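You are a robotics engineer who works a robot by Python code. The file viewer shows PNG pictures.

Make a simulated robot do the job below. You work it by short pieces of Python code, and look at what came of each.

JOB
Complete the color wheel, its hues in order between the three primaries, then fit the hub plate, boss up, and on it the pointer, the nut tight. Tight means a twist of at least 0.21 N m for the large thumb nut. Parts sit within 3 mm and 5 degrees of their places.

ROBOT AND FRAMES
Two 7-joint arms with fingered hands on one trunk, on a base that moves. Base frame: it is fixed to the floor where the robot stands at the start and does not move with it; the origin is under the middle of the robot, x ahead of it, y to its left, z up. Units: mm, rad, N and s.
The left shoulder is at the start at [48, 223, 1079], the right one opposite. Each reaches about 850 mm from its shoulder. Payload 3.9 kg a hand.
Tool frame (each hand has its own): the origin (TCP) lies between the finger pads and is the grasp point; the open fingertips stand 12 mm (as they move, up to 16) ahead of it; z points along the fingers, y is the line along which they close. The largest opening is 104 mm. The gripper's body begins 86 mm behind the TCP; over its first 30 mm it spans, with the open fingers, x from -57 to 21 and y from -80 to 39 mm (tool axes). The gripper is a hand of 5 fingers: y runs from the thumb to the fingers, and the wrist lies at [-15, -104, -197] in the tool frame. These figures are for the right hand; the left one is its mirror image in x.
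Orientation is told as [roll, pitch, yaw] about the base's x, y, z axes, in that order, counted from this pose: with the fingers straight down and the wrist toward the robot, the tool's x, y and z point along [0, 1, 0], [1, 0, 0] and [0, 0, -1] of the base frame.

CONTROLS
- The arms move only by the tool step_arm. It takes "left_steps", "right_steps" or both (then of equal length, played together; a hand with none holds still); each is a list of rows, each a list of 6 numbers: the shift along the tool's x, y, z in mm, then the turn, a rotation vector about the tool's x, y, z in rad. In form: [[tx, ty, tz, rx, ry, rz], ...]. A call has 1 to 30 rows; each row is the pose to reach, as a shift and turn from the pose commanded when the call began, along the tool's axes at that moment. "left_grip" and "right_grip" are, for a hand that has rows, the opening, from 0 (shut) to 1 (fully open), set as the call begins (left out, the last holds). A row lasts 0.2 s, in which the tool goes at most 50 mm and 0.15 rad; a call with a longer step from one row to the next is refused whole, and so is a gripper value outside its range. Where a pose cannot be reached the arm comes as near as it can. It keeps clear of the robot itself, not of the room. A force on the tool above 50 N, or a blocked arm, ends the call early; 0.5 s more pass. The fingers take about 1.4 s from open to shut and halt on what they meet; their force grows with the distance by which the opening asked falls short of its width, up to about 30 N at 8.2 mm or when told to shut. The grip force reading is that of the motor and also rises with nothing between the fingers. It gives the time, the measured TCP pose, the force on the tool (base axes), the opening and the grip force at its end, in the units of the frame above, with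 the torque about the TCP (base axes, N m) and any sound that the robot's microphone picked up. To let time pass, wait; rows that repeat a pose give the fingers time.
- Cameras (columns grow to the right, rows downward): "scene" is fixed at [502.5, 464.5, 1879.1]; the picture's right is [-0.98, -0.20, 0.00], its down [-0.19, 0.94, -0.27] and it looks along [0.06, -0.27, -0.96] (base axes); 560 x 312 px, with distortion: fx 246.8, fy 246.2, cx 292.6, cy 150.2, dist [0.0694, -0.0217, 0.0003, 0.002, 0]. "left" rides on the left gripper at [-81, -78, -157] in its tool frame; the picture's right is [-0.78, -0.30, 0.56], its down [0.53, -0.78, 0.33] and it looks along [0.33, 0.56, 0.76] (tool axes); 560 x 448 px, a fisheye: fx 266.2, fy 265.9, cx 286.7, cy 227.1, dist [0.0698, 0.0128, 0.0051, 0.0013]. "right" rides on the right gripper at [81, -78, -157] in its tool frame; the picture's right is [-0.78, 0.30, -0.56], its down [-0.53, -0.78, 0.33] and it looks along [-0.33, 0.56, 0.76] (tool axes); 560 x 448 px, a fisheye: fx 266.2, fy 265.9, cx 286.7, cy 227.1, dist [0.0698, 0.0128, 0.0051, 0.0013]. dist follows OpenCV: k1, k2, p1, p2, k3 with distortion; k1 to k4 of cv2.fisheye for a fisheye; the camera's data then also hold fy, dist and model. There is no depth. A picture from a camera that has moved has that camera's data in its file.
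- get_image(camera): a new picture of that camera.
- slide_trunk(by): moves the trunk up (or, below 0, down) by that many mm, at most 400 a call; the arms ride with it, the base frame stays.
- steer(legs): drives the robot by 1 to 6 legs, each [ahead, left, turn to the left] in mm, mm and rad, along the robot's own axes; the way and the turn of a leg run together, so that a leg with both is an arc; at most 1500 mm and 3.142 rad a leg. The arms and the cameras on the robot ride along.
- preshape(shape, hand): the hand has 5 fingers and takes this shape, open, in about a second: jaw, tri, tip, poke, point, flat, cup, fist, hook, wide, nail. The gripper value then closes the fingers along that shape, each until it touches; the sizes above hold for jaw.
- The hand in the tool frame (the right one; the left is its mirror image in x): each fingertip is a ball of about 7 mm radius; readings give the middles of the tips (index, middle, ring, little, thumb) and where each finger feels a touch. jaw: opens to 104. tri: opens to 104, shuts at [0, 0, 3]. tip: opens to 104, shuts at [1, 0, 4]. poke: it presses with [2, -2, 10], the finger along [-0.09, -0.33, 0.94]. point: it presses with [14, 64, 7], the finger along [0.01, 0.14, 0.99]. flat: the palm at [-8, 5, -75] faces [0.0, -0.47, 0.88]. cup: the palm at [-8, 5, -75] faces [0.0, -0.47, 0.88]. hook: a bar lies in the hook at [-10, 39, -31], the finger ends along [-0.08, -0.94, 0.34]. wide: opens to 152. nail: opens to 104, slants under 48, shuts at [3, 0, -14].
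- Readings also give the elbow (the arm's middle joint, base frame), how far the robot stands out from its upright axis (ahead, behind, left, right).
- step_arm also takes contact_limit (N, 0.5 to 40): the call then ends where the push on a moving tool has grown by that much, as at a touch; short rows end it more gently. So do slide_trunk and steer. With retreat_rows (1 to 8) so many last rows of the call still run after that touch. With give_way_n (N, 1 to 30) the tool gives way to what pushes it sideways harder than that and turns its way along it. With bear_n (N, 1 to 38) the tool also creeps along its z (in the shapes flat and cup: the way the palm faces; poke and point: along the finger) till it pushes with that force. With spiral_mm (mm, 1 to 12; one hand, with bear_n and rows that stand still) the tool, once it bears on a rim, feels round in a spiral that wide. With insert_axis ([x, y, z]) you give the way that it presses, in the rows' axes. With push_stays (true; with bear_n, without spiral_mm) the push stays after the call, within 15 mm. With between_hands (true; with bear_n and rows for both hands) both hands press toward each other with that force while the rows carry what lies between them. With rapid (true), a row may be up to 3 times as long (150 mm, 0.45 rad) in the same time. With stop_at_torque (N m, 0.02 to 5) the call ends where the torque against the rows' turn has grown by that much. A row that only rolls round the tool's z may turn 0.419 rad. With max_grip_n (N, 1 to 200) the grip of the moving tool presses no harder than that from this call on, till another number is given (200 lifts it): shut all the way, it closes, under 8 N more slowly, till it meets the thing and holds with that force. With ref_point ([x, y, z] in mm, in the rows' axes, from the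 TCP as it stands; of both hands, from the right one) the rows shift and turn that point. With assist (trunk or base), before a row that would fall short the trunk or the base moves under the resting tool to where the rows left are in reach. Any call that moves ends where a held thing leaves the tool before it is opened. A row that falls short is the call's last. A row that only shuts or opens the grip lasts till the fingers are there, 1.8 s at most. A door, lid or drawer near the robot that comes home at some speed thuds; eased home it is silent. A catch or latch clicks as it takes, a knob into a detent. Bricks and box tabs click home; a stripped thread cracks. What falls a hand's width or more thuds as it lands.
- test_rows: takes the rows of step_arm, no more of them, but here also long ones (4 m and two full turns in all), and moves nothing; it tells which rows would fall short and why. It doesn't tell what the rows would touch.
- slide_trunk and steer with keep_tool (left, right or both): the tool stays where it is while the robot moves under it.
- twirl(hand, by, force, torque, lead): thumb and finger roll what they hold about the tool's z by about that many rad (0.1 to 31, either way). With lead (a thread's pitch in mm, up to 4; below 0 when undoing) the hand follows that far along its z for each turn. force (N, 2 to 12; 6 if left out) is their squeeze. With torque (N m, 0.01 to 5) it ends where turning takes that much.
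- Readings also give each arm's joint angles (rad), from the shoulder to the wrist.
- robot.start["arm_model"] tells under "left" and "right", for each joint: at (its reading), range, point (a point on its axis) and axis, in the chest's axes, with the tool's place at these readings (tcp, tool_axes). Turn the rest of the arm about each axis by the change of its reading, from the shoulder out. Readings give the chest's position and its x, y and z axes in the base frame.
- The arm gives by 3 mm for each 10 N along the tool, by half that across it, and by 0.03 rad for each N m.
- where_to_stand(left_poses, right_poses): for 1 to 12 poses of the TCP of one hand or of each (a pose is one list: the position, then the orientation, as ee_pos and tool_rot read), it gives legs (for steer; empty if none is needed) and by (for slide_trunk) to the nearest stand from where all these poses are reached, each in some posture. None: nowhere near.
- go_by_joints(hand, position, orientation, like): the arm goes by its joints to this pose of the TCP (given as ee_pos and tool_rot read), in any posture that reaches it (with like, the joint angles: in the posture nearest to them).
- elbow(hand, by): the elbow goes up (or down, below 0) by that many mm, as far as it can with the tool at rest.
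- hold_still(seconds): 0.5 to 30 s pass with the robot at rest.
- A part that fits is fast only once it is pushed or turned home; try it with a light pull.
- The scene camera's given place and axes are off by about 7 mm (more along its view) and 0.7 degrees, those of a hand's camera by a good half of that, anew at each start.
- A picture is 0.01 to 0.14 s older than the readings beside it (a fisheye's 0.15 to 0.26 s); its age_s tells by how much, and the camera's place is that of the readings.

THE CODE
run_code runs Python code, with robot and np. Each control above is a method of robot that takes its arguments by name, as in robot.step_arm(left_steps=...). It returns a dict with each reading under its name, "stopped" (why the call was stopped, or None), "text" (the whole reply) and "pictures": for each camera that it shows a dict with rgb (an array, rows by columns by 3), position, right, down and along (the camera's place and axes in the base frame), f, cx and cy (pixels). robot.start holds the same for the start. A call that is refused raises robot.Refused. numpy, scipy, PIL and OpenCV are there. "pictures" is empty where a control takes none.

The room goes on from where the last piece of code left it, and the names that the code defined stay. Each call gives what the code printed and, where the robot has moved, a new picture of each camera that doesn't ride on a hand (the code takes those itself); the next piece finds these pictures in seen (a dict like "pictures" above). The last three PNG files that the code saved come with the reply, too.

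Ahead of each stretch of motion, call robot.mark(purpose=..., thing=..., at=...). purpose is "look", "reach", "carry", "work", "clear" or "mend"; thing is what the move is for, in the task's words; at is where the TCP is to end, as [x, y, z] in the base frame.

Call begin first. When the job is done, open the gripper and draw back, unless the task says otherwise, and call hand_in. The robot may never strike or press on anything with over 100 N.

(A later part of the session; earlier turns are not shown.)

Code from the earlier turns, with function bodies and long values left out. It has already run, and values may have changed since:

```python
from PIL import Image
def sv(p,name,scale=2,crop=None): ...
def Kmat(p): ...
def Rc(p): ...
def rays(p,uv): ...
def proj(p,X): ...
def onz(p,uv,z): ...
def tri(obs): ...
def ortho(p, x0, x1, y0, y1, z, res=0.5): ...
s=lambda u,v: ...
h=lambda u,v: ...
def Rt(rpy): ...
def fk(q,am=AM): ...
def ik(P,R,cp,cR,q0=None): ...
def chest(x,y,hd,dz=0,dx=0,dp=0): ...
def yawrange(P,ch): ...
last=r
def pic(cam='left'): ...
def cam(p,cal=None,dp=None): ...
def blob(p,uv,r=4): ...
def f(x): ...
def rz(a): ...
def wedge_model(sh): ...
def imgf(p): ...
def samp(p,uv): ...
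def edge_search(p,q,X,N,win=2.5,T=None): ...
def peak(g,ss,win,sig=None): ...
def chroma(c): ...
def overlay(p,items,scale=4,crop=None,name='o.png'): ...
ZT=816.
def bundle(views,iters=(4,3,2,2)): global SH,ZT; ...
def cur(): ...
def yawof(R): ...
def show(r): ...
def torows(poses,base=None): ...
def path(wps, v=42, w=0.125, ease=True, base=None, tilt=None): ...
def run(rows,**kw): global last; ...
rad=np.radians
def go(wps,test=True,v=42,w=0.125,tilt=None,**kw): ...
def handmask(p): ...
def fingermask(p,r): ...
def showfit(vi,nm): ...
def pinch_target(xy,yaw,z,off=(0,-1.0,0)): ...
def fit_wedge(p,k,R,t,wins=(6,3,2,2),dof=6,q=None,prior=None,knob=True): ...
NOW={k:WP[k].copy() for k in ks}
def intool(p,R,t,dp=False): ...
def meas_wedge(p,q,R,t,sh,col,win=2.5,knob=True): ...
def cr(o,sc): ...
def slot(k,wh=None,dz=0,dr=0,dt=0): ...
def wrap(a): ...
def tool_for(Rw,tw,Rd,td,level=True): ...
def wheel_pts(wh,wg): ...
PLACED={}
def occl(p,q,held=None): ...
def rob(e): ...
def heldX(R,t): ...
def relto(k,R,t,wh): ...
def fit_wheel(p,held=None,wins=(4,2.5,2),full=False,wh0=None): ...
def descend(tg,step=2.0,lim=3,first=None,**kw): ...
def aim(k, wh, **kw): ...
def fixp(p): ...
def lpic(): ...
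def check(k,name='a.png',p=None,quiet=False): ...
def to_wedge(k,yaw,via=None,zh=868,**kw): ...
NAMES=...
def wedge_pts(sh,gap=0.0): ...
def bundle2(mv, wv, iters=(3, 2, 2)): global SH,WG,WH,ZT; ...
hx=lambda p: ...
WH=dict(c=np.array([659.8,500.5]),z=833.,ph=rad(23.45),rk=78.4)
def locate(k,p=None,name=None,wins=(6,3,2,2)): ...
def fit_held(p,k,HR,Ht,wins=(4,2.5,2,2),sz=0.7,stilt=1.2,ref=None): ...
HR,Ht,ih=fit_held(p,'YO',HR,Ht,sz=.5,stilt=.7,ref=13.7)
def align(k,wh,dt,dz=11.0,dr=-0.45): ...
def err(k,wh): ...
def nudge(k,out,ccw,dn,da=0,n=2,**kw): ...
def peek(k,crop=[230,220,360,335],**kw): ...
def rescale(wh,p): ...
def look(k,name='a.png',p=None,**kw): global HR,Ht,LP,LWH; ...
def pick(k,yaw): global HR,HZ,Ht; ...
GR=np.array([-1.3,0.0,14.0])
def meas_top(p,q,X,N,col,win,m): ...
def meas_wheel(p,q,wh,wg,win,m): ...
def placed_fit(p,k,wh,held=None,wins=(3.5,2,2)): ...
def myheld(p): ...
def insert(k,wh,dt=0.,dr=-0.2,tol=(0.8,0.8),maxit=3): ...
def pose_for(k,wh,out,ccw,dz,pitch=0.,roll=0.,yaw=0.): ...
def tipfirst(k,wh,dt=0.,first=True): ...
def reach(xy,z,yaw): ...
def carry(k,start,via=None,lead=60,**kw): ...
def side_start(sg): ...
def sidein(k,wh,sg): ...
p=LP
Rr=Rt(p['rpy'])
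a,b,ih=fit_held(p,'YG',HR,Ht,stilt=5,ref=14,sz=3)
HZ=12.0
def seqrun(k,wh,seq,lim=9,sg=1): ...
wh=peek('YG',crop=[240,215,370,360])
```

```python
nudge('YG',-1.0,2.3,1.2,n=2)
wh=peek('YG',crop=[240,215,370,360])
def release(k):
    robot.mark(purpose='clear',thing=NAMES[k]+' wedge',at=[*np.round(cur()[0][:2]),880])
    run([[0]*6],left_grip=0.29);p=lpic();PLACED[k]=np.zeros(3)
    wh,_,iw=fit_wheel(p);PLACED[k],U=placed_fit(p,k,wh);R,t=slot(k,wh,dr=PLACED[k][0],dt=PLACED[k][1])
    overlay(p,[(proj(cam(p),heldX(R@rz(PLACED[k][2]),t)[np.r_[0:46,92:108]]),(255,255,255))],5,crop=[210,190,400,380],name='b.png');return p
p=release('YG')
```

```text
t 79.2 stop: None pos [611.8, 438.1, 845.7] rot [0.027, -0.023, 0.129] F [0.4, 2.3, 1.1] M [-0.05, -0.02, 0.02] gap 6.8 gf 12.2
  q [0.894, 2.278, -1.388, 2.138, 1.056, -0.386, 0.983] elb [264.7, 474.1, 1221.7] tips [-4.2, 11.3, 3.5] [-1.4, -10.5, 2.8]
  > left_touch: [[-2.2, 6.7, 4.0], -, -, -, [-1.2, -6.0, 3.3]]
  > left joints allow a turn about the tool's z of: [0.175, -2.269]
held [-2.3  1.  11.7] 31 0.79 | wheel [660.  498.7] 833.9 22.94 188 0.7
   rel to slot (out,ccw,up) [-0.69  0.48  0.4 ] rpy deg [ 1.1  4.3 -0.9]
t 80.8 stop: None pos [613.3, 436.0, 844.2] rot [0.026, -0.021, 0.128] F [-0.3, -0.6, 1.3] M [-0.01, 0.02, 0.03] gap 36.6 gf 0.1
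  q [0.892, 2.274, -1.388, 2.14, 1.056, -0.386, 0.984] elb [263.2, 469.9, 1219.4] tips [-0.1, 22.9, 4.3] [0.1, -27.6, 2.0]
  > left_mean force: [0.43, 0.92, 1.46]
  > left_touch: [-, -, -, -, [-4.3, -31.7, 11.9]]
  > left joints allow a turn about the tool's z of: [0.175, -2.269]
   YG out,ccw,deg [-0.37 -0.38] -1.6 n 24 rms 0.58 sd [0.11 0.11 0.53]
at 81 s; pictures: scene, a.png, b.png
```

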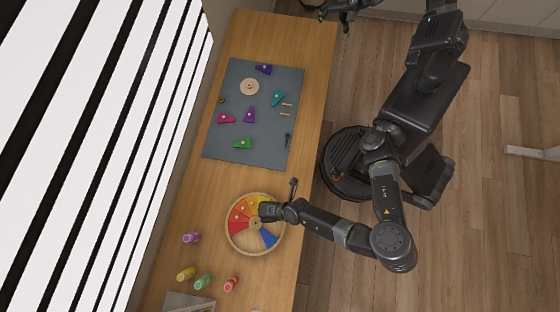

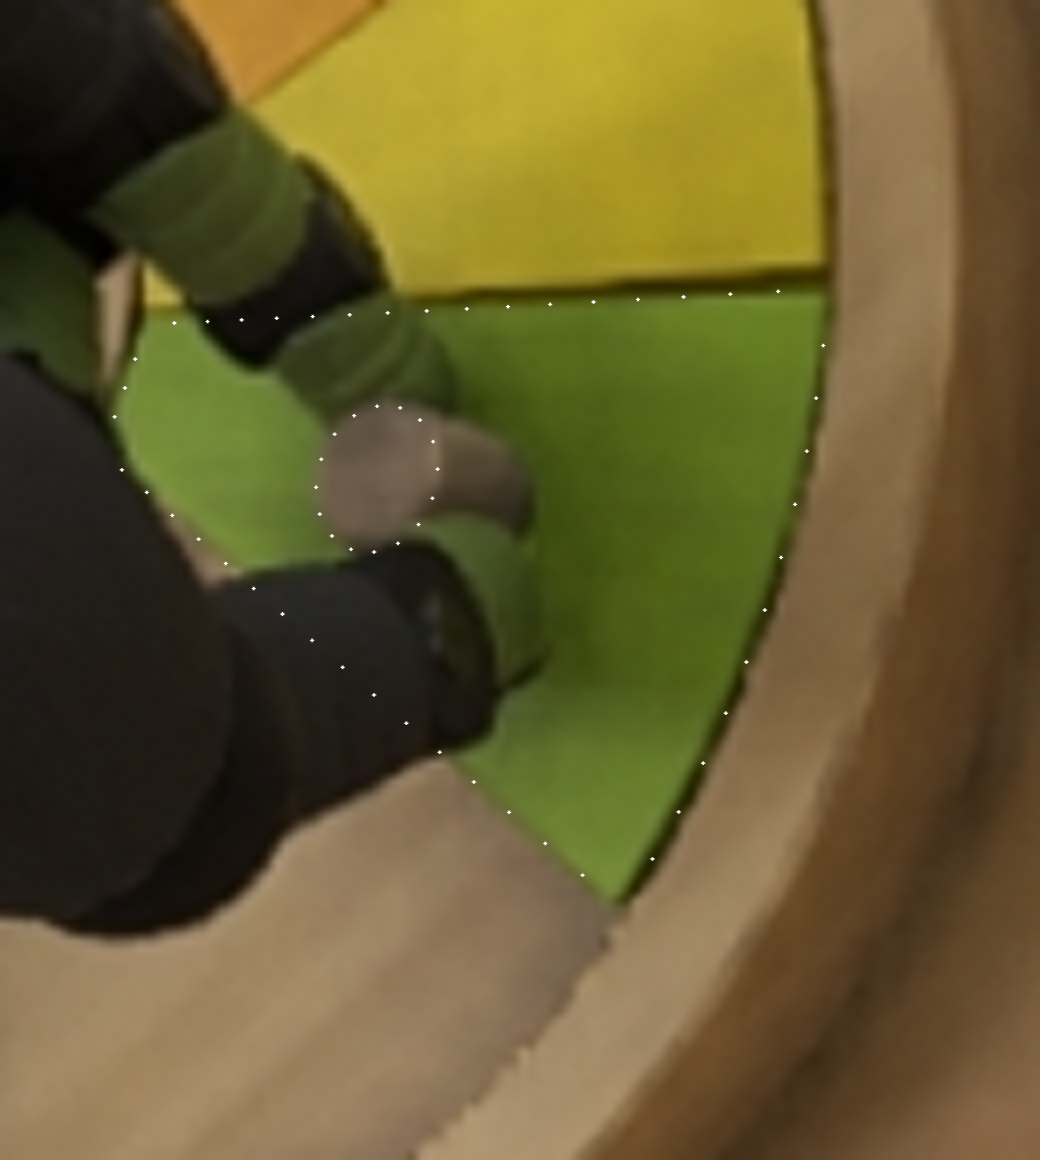

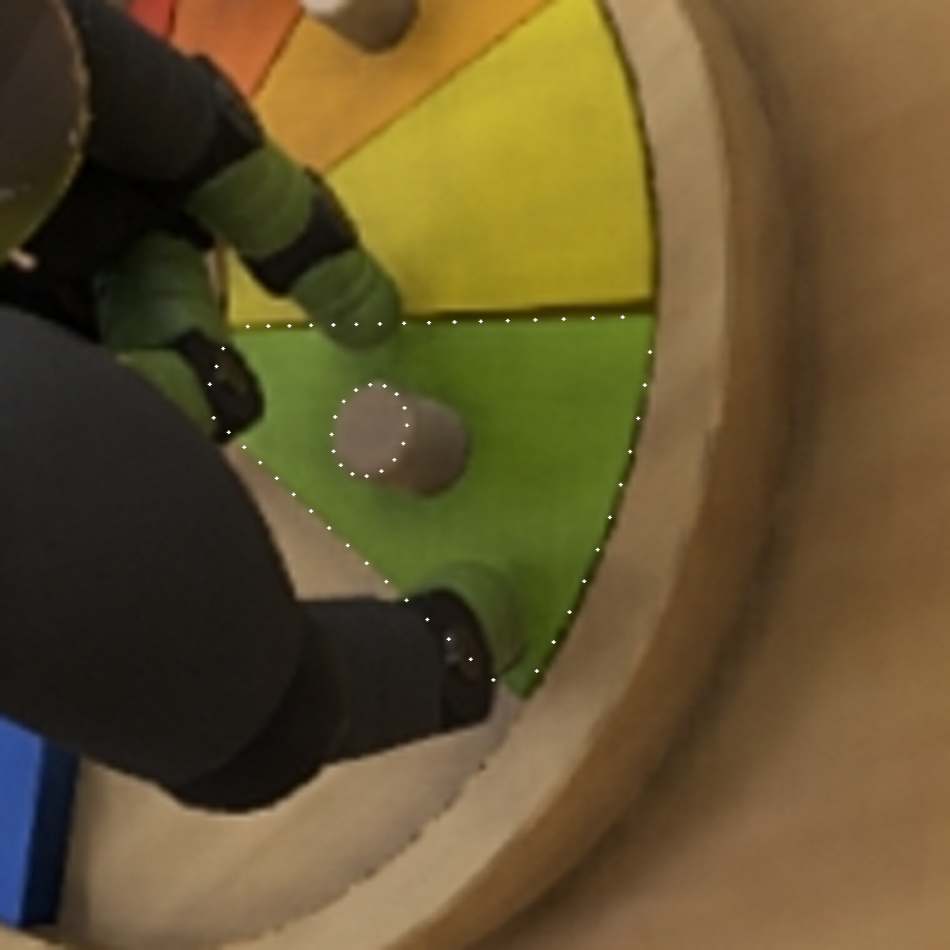

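```python
Z0=833.0
def locate(k,p=None,name=None,wins=(6,3,2,2)):
    p=lpic() if p is None else p;p.pop('dp',None);z=ZT-0.35*(p['raw'][0][2]-p['position'][2])
    R,t,inf=fit_wedge(p,k,rz(NOW[k][2]),[*NOW[k][:2],z],dof=3,wins=wins);Rw,tw=intool(p,R,t)
    print(k,'at',t.round(1),'in tool',tw.round(1),inf['n'],inf['rms'],inf['sd'])
    if name: overlay(p,[(inf['m'],(255,255,255)),(inf['u'],(0,0,255))],4,crop=[200,170,460,400],name=name)
    ok=inf['n']>=30 and inf['rms']<.8
    if ok: NOW[k]=np.r_[t[:2],np.arctan2(R[1,0],R[0,0])]
    return ok,Rw,tw
def pick(k,yaw):
    global HR,Ht,HZ
    ok,Rw,tw=locate(k,name='a.png')
    if not ok: print('LOST');return False
    p0,Rb=cur();t=p0+Rb@tw;tg=t-Rt([0,0,yaw])@GR
    go([[*(tg[:2]),(p0[2]+tg[2])/2,yaw],[*tg,yaw]],v=17,test=False)
    ok,Rw,tw=locate(k,name='a.png')
    if not ok: print('LOST');return False
    d=tw-GR
    if abs(d[0])>2.5 or abs(d[1])>4 or d[2]>2.3 or d[2]<-2.3:
        run([[*d,0,0,0]]);ok,Rw,tw=locate(k,name='a.png');d=tw-GR
        if not ok or abs(d[0])>2.7: print('OFF');return False
    run([[0]*6],left_grip=0.0,max_grip_n=12)
    p=lpic();zr=0.6*tw[2]+0.4*(last['left_ee_pos'][2]-ZT)
    HR,Ht,ih=fit_held(p,k,Rw,np.r_[GR[:2],zr],sz=.3,stilt=.7,wins=(6,3,2,2));HZ=zr;print('held',Ht.round(1),HR[:,2].round(3),ih['n'],ih['rms'],'HZ',round(zr,2))
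    overlay(p,[(ih['m'],(255,255,255)),(ih['u'],(0,0,255))],4,crop=[200,170,460,400],name='a.png')
    return ih['n']>20 and 6<last['left_finger_gap']<16
GR=np.array([-1.0,0.0,14.3])
def side_start(sg): return (-3.3,3.0*sg,16,5)
def sidein(k,wh,sg):
    d0=err(k,wh)[0];z1=max(min(d0[2]-1,14),12.5);zs=np.linspace(z1,5.4,4)
    seq=[(-3.3,3.0,z,5) for z in zs]+[(-0.8,2.0,5.1,5),(1.4,1.3,4.8,4.8),(1.5,1.2,3,2.8),(1.4,1.0,1.2,.8),(1.0,-.6,.4,0),(.7,-2.0,.2,0),(.5,-1.8,-.7,0)]
    return seqrun(k,wh,seq,sg=sg)
if to_wedge('BG',rad(55)) and pick('BG',rad(55)):
    if carry('BG',side_start(1)):
        wh=look('BG',ref=HZ,name='b.png')
```

```text
t 85.5 stop: None pos [693.2, -68.3, 865.4] rot [0.003, -0.006, 0.96] F [0.6, -1.3, 0.3] M [0.0, -0.02, 0.01] gap 28.9 gf 0.0
  q [1.972, 0.351, -1.969, 1.587, 1.456, -1.81, 2.534] elb [598.9, 143.4, 1148.0] tips [-0.1, 22.9, 4.3] [0.5, -22.8, 2.7]
  > left joints allow a turn about the tool's z of: [5.061, -0.698]
BG at [696.  -68.4 819.2] in tool [-2.5  1.3 46.2] 54 0.36 [0.09 0.1  0.5 ]
t 86.7 stop: None pos [694.7, -68.3, 834.1] rot [-0.002, -0.002, 0.963] F [-0.1, -0.1, -0.5] M [0.01, 0.02, -0.01] gap 28.9 gf 0.0
  q [1.915, 0.346, -2.002, 1.581, 1.415, -1.756, 2.564] elb [600.0, 142.4, 1131.5] tips [-0.1, 22.9, 4.3] [0.5, -22.8, 2.7]
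  > left joints allow a turn about the tool's z of: [2.094, -0.698]
BG at [696.7 -71.6 818.5] in tool [-3.5 -1.7 15.6] 57 0.57 [0.1  0.08 0.55]
t 88.2 stop: None pos [694.2, -68.1, 834.1] rot [-0.001, -0.002, 0.963] F [-0.3, 0.6, 0.0] M [0.03, -0.01, 0.01] gap 9.3 gf 11.6
  q [1.915, 0.346, -2.002, 1.583, 1.415, -1.756, 2.566] elb [600.0, 142.4, 1131.5] tips [-1.0, 11.7, 4.2] [-0.4, -9.8, 3.6]
  > left_mean force: [0.11, 0.08, 0.15]
  > left_touch: [[-2.3, 8.9, 4.7], -, -, -, [-1.5, -5.2, 3.5]]
  > left joints allow a turn about the tool's z of: [2.094, -0.698]
held [-3.5  2.  15.3] [-0.002  0.    -1.   ] 40 0.46 HZ 15.37
[ 5.8339e+02  5.0930e+02  8.6429e+02 -4.1000e-01] [-0.7 -4.9  0.1]
t 93.1 stop: None pos [589.5, 508.0, 862.7] rot [0.017, -0.078, -0.419] F [-0.3, -0.4, -0.3] M [0.01, 0.04, 0.0] gap 8.0 gf 11.7
  q [2.396, 2.365, -1.684, 1.735, 1.564, -1.422, -0.646] elb [223.7, 469.5, 930.3] tips [-1.0, 11.7, 4.2] [-0.7, -9.9, 3.1]
  > left_touch: [[-2.5, 8.3, 3.8], -, -, -, [-1.9, -5.4, 2.9]]
  > left joints allow a turn about the tool's z of: [2.618, -3.142]
held [-4.2  2.3 15.4] 34 0.47 | wheel [660.  498.2] 833.1 23.51 232 0.77
   rel to slot (out,ccw,up) [-9.52  3.13 14.38] rpy deg [0.3 4.3 1. ]
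at 93 s; pictures: scene, a.png, b.png
```

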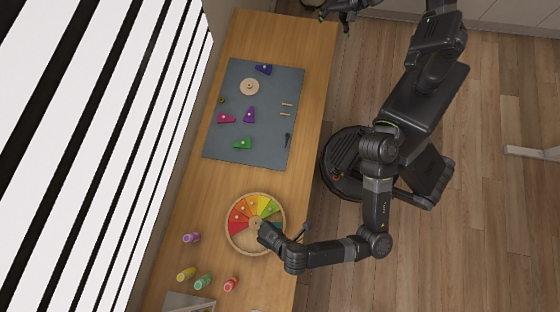

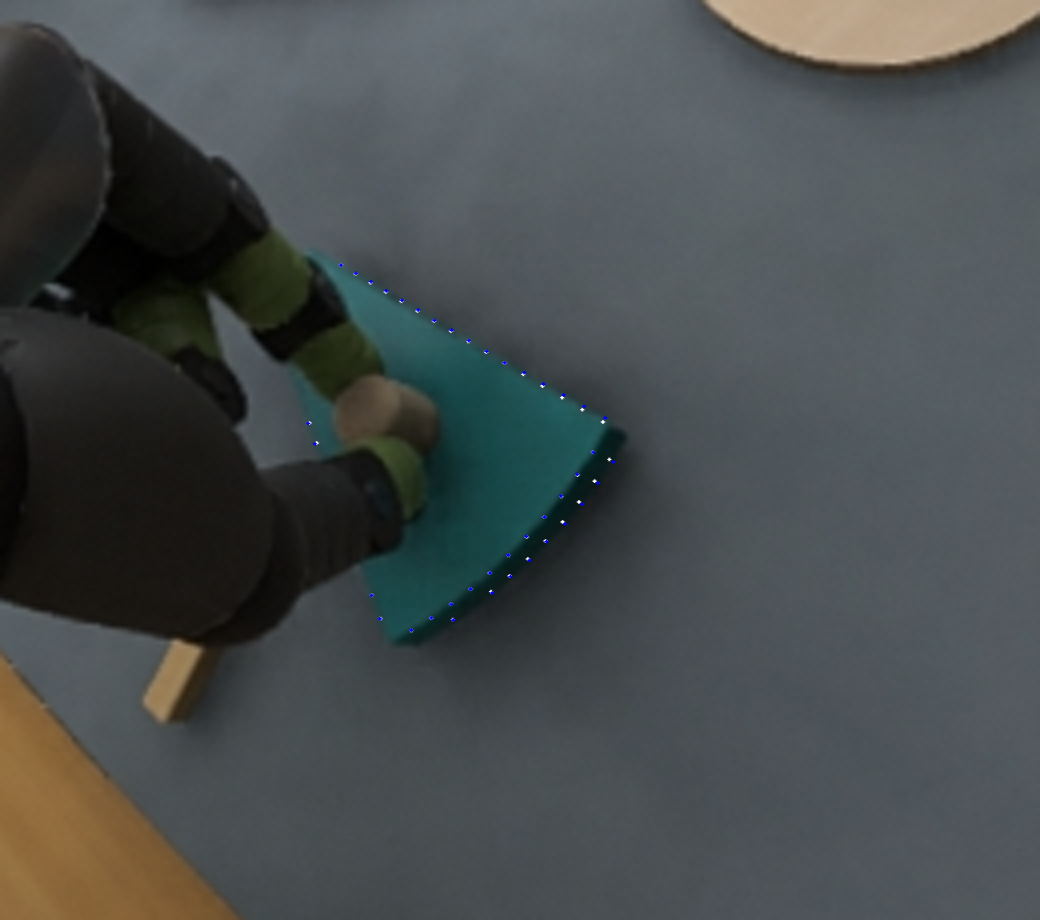

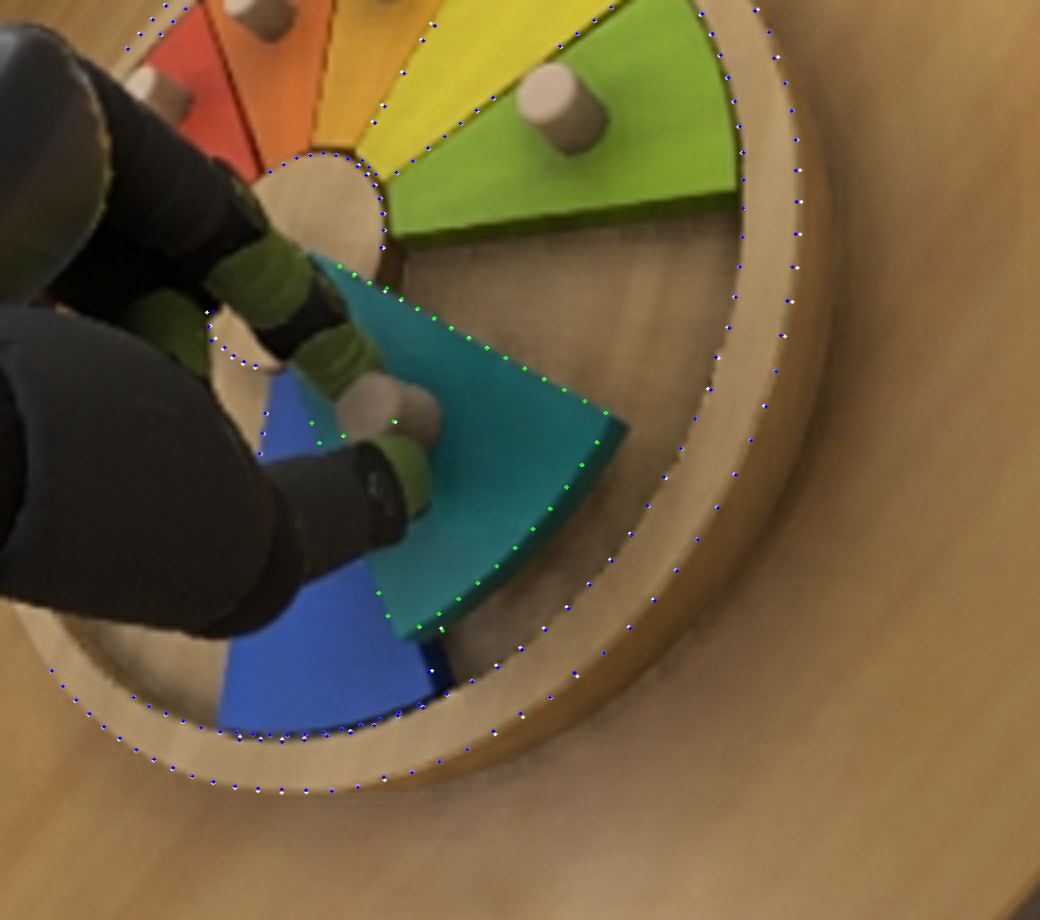

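```python
sidein('BG',wh,1)
wh=peek('BG',crop=[240,215,370,360])
```

```text
t 95.5 stop: None pos [580.6, 512.9, 848.2] rot [-0.003, -0.011, -0.436] F [3.0, -2.4, 1.0] M [-0.03, -0.06, -0.01] gap 8.8 gf 12.1
  q [2.386, 2.354, -1.717, 1.7, 1.546, -1.454, -0.67] elb [222.8, 470.3, 938.1] tips [-0.7, 13.5, 3.3] [-1.1, -10.1, 2.0]
  > left_touch: [[-2.4, 9.9, 3.7], -, -, -, [-1.4, -2.8, 3.7]]
  > left joints allow a turn about the tool's z of: [2.443, -3.316]
held [-5.1  3.1 15.3] 33 0.72 | wheel [659.  498.2] 832.7 23.84 193 0.73
   rel to slot (out,ccw,up) [ 0.13 -0.17 -0.15] rpy deg [1.  1.4 0.4]
at 96 s; pictures: scene, a.png
```

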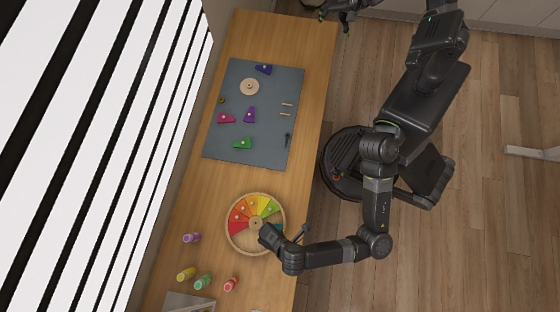

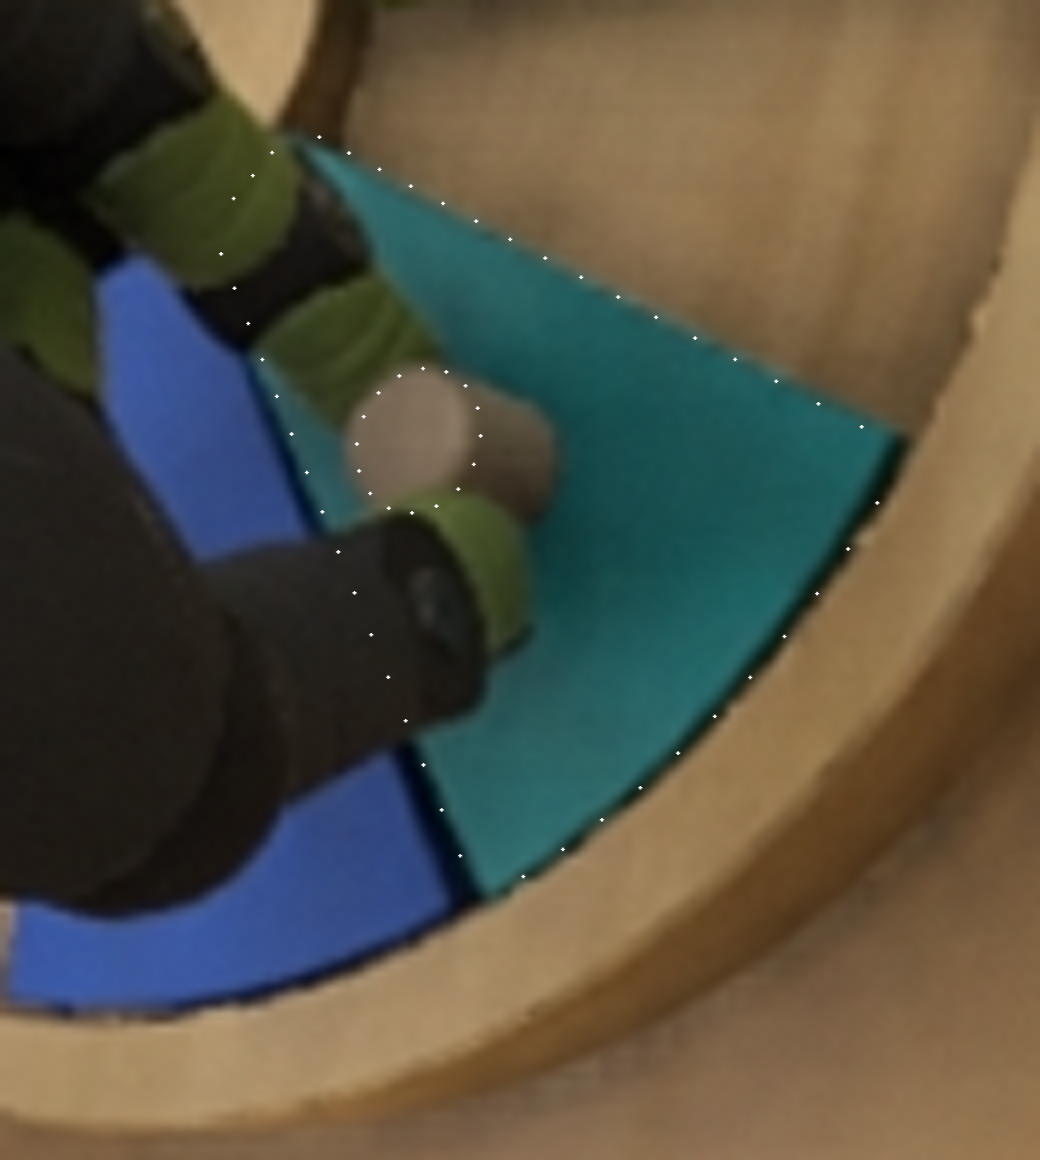

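```python
robot.mark(purpose='work',thing='blue-green wedge',at=[582,513,848])
nudge('BG',-1.6,-0.8,-0.3,da=-3.0,n=2)
wh=peek('BG',crop=[240,215,370,360])
```

```text
t 96.1 stop: None pos [582.5, 514.6, 846.7] rot [-0.003, -0.013, -0.488] F [1.4, -2.3, 1.7] M [-0.02, 0.0, 0.0] gap 8.9 gf 12.1
  q [2.389, 2.339, -1.723, 1.667, 1.574, -1.468, -0.731] elb [231.0, 473.9, 941.0] tips [-1.1, 12.6, 4.4] [-0.7, -9.2, 3.8]
  > left_touch: [[-2.0, 9.6, 4.4], -, -, -, [-3.4, -4.0, 3.1]]
  > left joints allow a turn about the tool's z of: [2.443, -3.316]
held [-5.4  2.8 15.1] 32 0.76 | wheel [659.2 497.7] 832.7 22.43 187 0.71
   rel to slot (out,ccw,up) [-0.29 -0.6  -1.64] rpy deg [-1.   0.8  0.9]
at 96 s; pictures: scene, a.png
```

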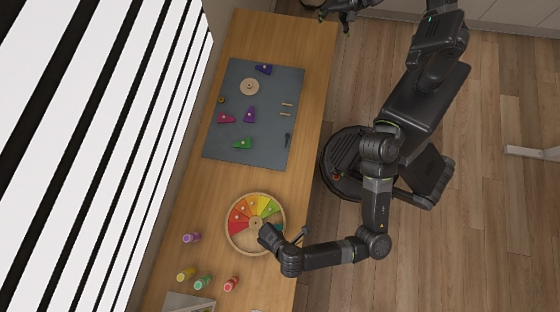

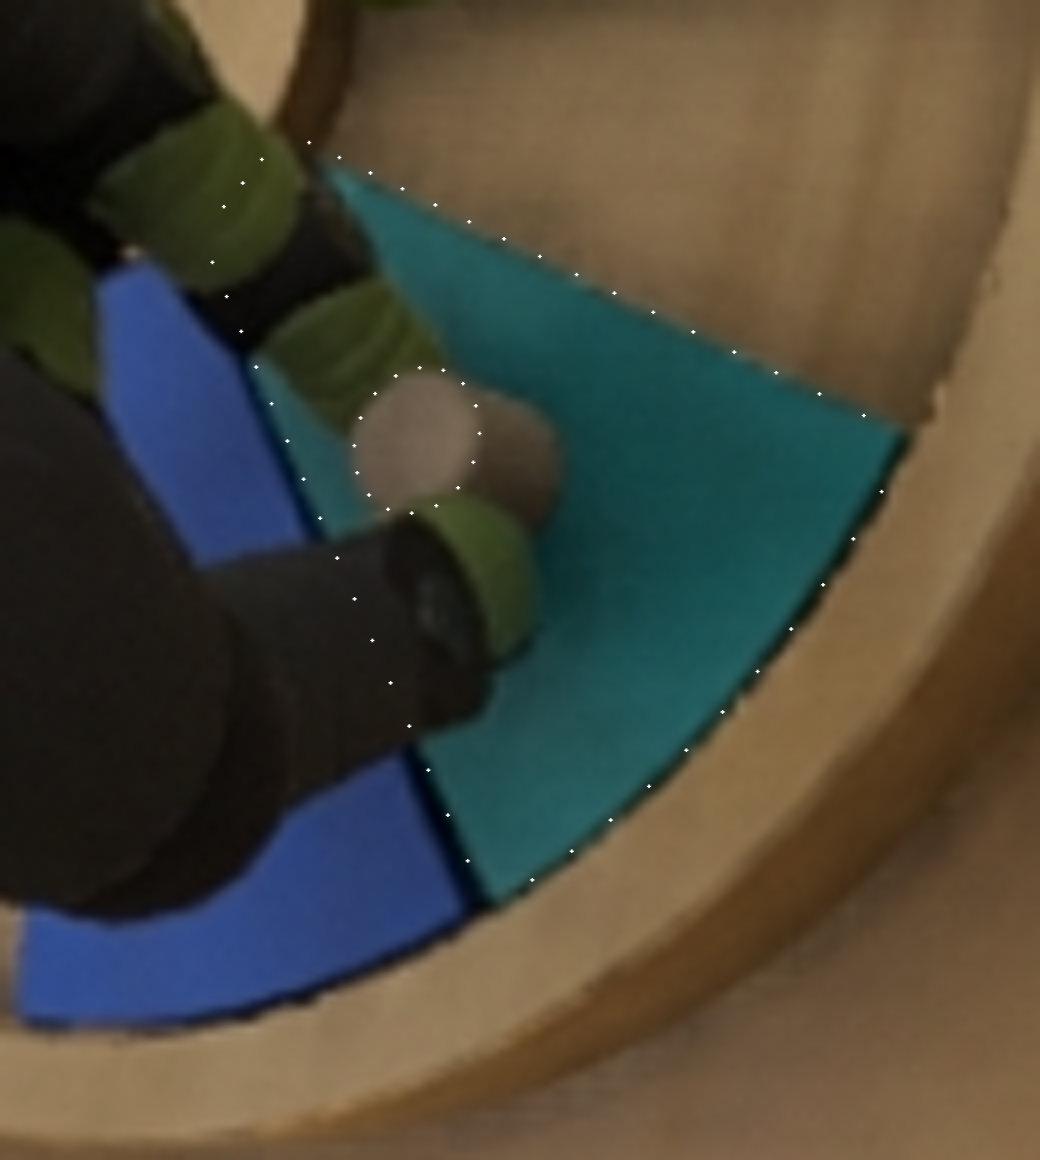

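```python
p=release('BG')
wh,_,iw=fit_wheel(p);print(wh['c'],np.degrees(wh['ph']),iw['sd'])
PLACED['YG'],_=placed_fit(p,'YG',wh)
im=ortho(cam(p),535,690,395,585,wh['z'],0.15);Image.fromarray(im).save('c.png')
```

```text
t 97.7 stop: None pos [581.6, 516.1, 846.9] rot [-0.001, -0.011, -0.488] F [0.2, -0.1, 0.1] M [0.03, 0.03, -0.01] gap 31.4 gf 0.2
  q [2.388, 2.339, -1.724, 1.665, 1.574, -1.468, -0.731] elb [231.0, 473.9, 941.0] tips [-0.5, 23.4, 4.2] [-0.1, -22.7, 2.9]
  > left_mean force: [0.67, -0.36, 0.95]
  > left joints allow a turn about the tool's z of: [2.443, -3.316]
   BG out,ccw,deg [ 0.27 -0.59] -0.02 n 24 rms 0.42 sd [0.1  0.1  0.43]
[659.11068773 499.00643658] 23.075959665496637 [0.11 0.07 0.22 0.21 1.75 1.36]
   YG out,ccw,deg [-0.31  0.2 ] -1.23 n 35 rms 0.67 sd [0.1 0.1 0.4]
at 98 s; pictures: scene, b.png, c.png
```

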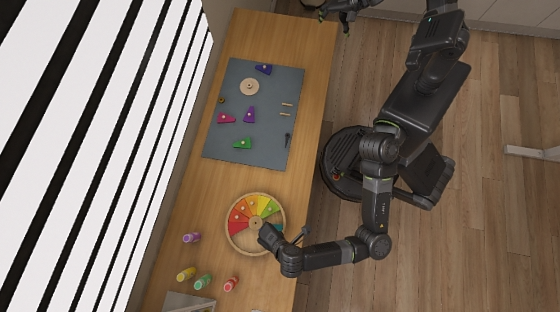

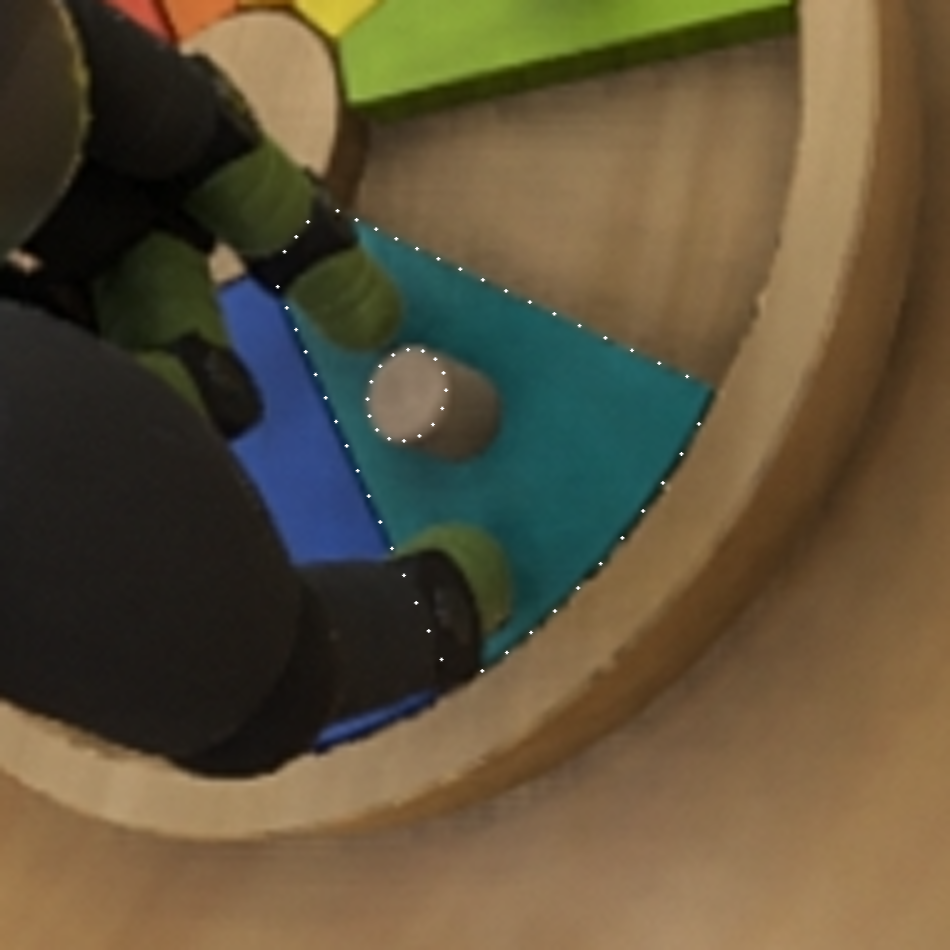

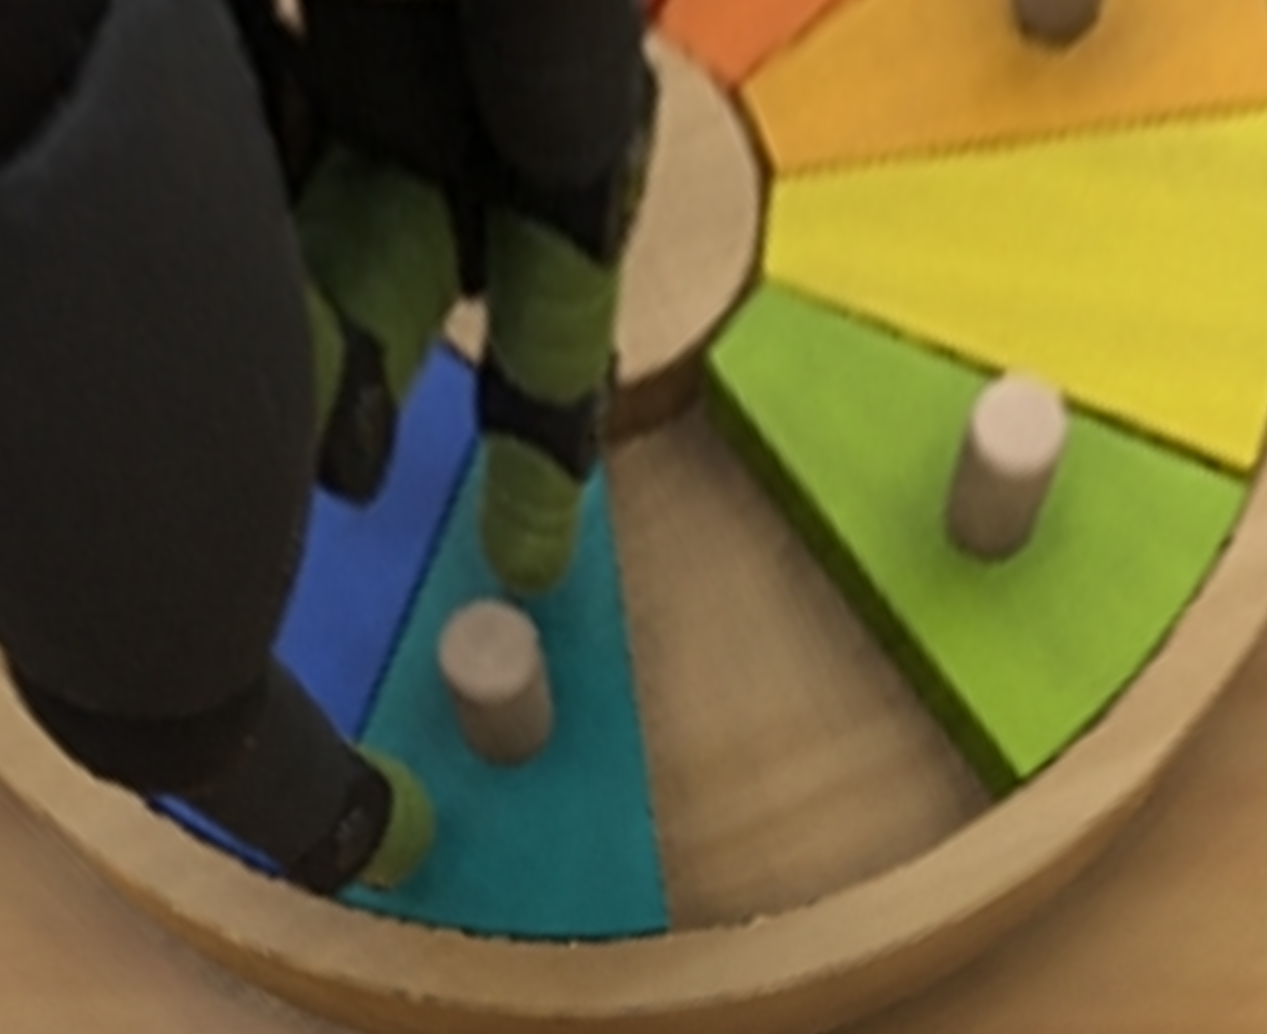

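```python
WH['c']=np.array([659.8,498.8]);WH['ph']=rad(23.1)
p0,Rb=cur();y0=yawof(Rb);yaw=rad(-15);tg=pinch_target(NOW['G'][:2],yaw,868,off=(-1.,0,0));e=(np.array(tg[:2])-p0[:2]);e/=np.linalg.norm(e)
robot.mark(purpose='reach',thing='green wedge',at=[794,180,834])
go([[*(p0[:2]+e*1.5),p0[2]+22,y0],[*(p0[:2]+e*45),900,y0+.03],[*(p0[:2]+e*170),905,y0+.1]])
```

```text
t 99.6 stop: None pos [674.4, 373.3, 902.5] rot [0.001, 0.004, -0.388] F [-0.7, -1.0, 0.8] M [-0.01, -0.01, -0.01] gap 31.1 gf 0.2
  q [2.374, 2.039, -1.871, 1.939, 1.438, -1.314, -0.059] elb [310.6, 493.0, 991.0] tips [-0.7, 22.0, 3.8] [-0.1, -22.7, 2.9]
  > left joints allow a turn about the tool's z of: [2.443, -1.745]
at 100 s; pictures: scene
```

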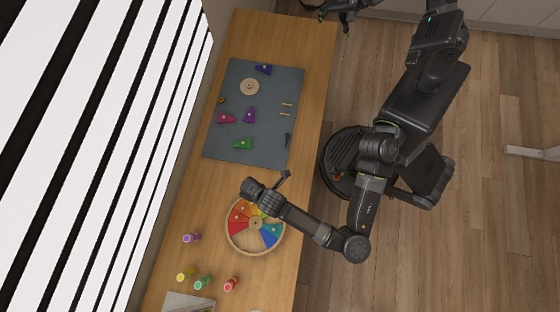

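```python
def mid_start(dt=0): return (2.8,dt,17.5,-5)
r=go([[*(np.array(tg[:2])-e*45),888,yaw-.02],tg])
if r and pick('G',yaw):
    if carry('G',mid_start(-0.4)):
        wh=look('G',ref=HZ,name='b.png')
        for k in ('YG','BG'): placed_fit(LP,k,wh,myheld(LP))
```

```text
t 102.4 stop: None pos [794.2, 180.6, 866.7] rot [0.002, 0.0, -0.263] F [0.6, 0.4, -1.4] M [0.01, 0.0, 0.0] gap 31.1 gf 0.0
  q [2.138, 1.353, -2.098, 1.822, 1.201, -0.935, 0.761] elb [485.2, 437.1, 1104.5] tips [-0.7, 22.0, 3.8] [-0.1, -22.7, 2.9]
  > left joints allow a turn about the tool's z of: [2.967, -2.793]
G at [793.2 181.3 818.6] in tool [ 0.4 -1.1 48.1] 64 0.36 [0.07 0.08 0.36]
t 103.6 stop: None pos [793.2, 182.3, 836.0] rot [0.002, 0.002, -0.263] F [-0.5, 0.5, -0.1] M [0.02, -0.01, 0.02] gap 31.1 gf 0.0
  q [2.068, 1.34, -2.135, 1.81, 1.136, -0.848, 0.815] elb [487.3, 433.3, 1101.1] tips [-0.7, 22.0, 3.8] [-0.1, -22.7, 2.9]
  > left joints allow a turn about the tool's z of: [2.967, -2.793]
G at [792.  180.7 819.4] in tool [-1.9 -0.7 16.6] 60 0.58 [0.08 0.08 0.4 ]
t 105.3 stop: None pos [793.2, 182.3, 836.1] rot [0.002, 0.0, -0.263] F [-0.2, -1.7, -0.3] M [0.03, -0.02, 0.02] gap 9.5 gf 12.0
  q [2.068, 1.34, -2.135, 1.812, 1.134, -0.848, 0.815] elb [487.3, 433.3, 1101.1] tips [-1.2, 11.4, 4.4] [0.1, -11.9, 3.3]
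  > left_mean force: [-0.03, -0.05, -0.12]
  > left_touch: [[-1.0, 6.9, 4.1], -, -, -, [-1.6, -6.9, 2.9]]
  > left joints allow a turn about the tool's z of: [2.967, -2.793]
held [-1.7  0.6 16.8] [-0.     0.004 -1.   ] 48 0.4 HZ 16.77
[ 5.8707e+02  4.7013e+02  8.6737e+02 -2.2000e-01] [-2.   4.4  0.1]
t 108.9 stop: None pos [585.1, 467.5, 869.3] rot [-0.057, 0.066, -0.218] F [1.0, 0.5, -0.2] M [-0.03, -0.02, -0.02] gap 9.5 gf 12.4
  q [2.279, 2.321, -1.693, 1.908, 1.473, -1.422, -0.208] elb [222.7, 481.3, 959.3] tips [-1.2, 11.4, 4.4] [0.1, -11.9, 3.3]
  > left_touch: [[0.3, 7.3, 4.3], -, -, -, [0.8, -6.2, 3.0]]
  > left joints allow a turn about the tool's z of: [1.92, -2.967]
held [-1.   0.4 16.8] 42 0.47 | wheel [662.2 499.2] 834.1 23.41 203 0.76
   rel to slot (out,ccw,up) [ 7.54 -0.47 19.61] rpy deg [-1.  -5.5  1. ]
   YG out,ccw,deg [-0.69 -0.88] -1.27 n 17 rms 0.47 sd [0.12 0.22 0.86]
   BG out,ccw,deg [ 0.26 -0.61] -0.04 n 11 rms 0.21 sd [0.11 0.39 0.85]
at 109 s; pictures: scene, a.png, b.png
```

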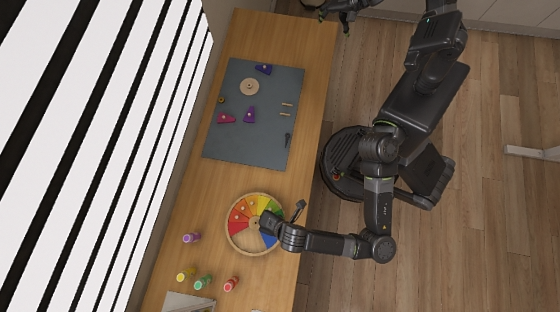

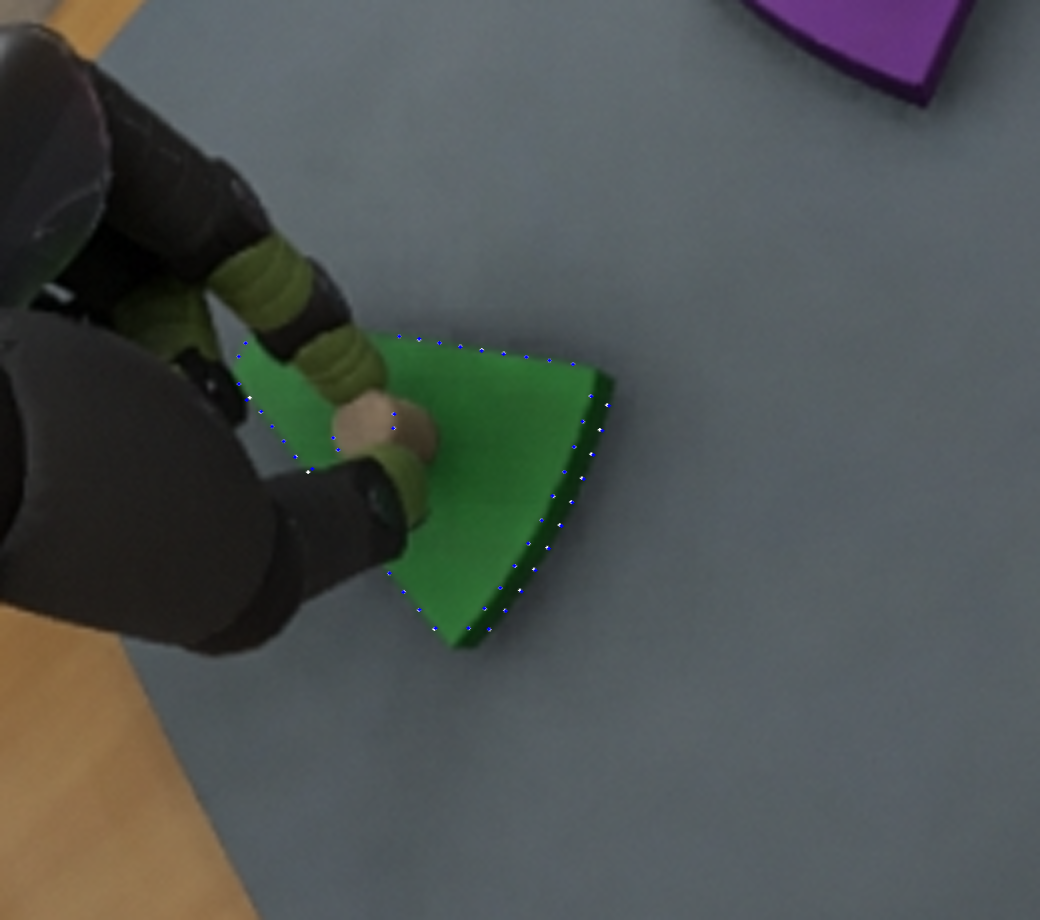

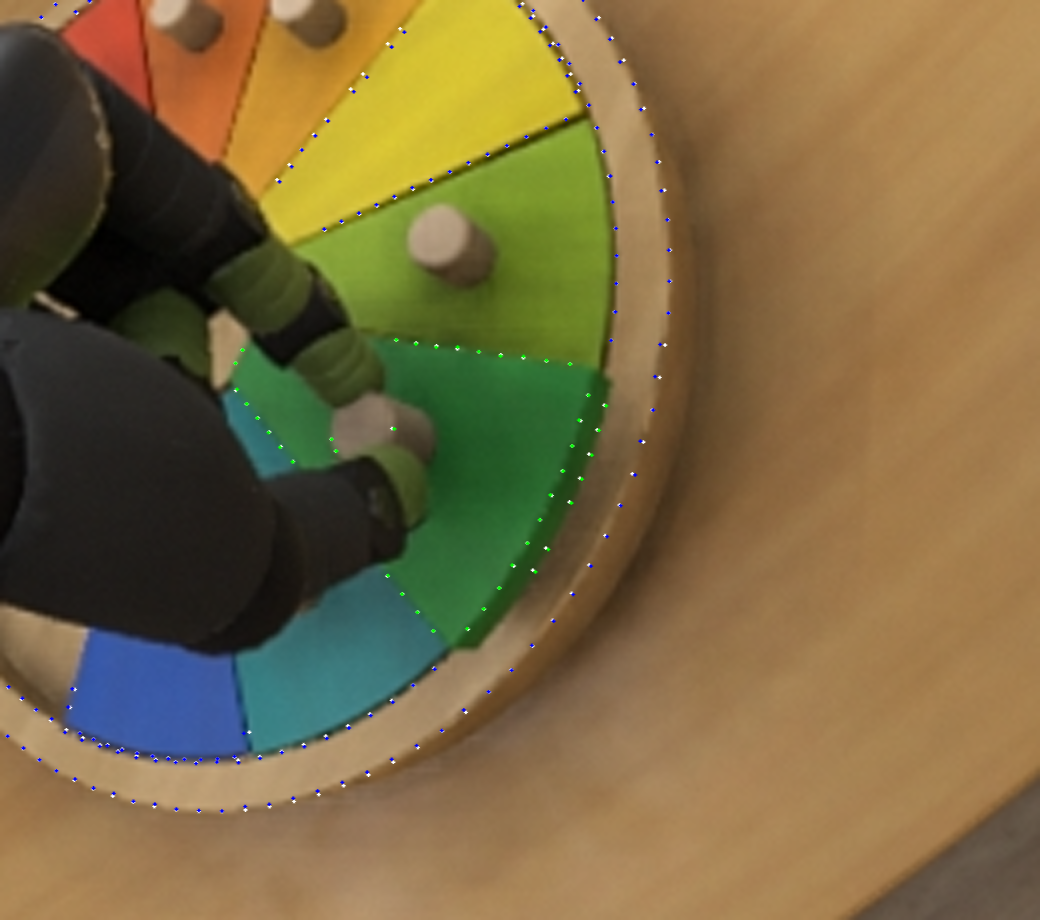

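```python
def seqrun(k,wh,seq,lim=9,sg=1,yaw=0.): return run(torows([pose_for(k,wh,a[0],a[1]*sg,a[2],a[3],0,yaw) for a in seq]),contact_limit=lim)
def tipin(k,wh,dt,yaw):
    d0=err(k,wh)[0];zs=np.linspace(min(d0[2]-2.5,15.5),6.6,4)
    r=seqrun(k,wh,[(3.5,dt,z,-5) for z in zs],lim=5,yaw=yaw)
    wh=peek(k,crop=[240,215,370,360]);d,e=err(k,wh)
    if r['stopped'] or d[2]>8.3 or abs(e[1]+5)>2.5: print('CHECK');return wh,False
    r=seqrun(k,wh,[((d[0]-2)/2,dt,6,-5),(-2.0,dt,5.6,-4.8),(-2.0,dt,3.5,-3),(-1.6,dt,1.4,-1.2),(-1.0,dt,-0.8,0)],yaw=yaw)
    wh=peek(k,crop=[240,215,370,360]);return wh,r['stopped'] is None
wh,ok=tipin('G',wh,-0.5,-0.6);print(ok)
```

```text
t 110.0 stop: None pos [589.0, 469.1, 854.8] rot [-0.061, 0.048, -0.239] F [1.3, 0.9, 3.1] M [-0.03, 0.03, -0.03] gap 9.6 gf 11.8
  q [2.306, 2.332, -1.735, 1.876, 1.475, -1.391, -0.264] elb [222.8, 478.5, 950.9] tips [-1.2, 11.4, 4.4] [0.1, -11.9, 3.3]
  > left_touch: [[-0.3, 6.8, 4.1], -, -, -, [0.0, -6.5, 3.6]]
  > left joints allow a turn about the tool's z of: [2.094, -2.967]
held [-1.1  0.7 16.6] 46 0.55 | wheel [659.3 497.4] 832.3 23.23 203 0.78
   rel to slot (out,ccw,up) [ 0.01 -0.05  5.37] rpy deg [ 0.4 -3.9 -0.9]
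t 111.6 stop: None pos [589.5, 469.4, 849.9] rot [-0.018, -0.005, -0.237] F [-0.8, 0.9, 2.6] M [0.03, -0.05, 0.0] gap 9.5 gf 12.6
  q [2.314, 2.382, -1.749, 1.923, 1.438, -1.328, -0.288] elb [209.9, 471.5, 942.5] tips [-1.2, 11.4, 4.4] [0.1, -11.9, 3.3]
  > left_touch: [[1.2, 7.8, 3.7], -, -, -, [0.1, -7.7, 3.3]]
  > left joints allow a turn about the tool's z of: [2.967, -2.793]
held [-2.   0.5 16.6] 28 0.64 | wheel [660.7 498.9] 834.3 23.5 203 0.78
   rel to slot (out,ccw,up) [-0.68  1.13 -0.23] rpy deg [1.9 3.5 0.5]
True
at 112 s; pictures: scene, a.png
```

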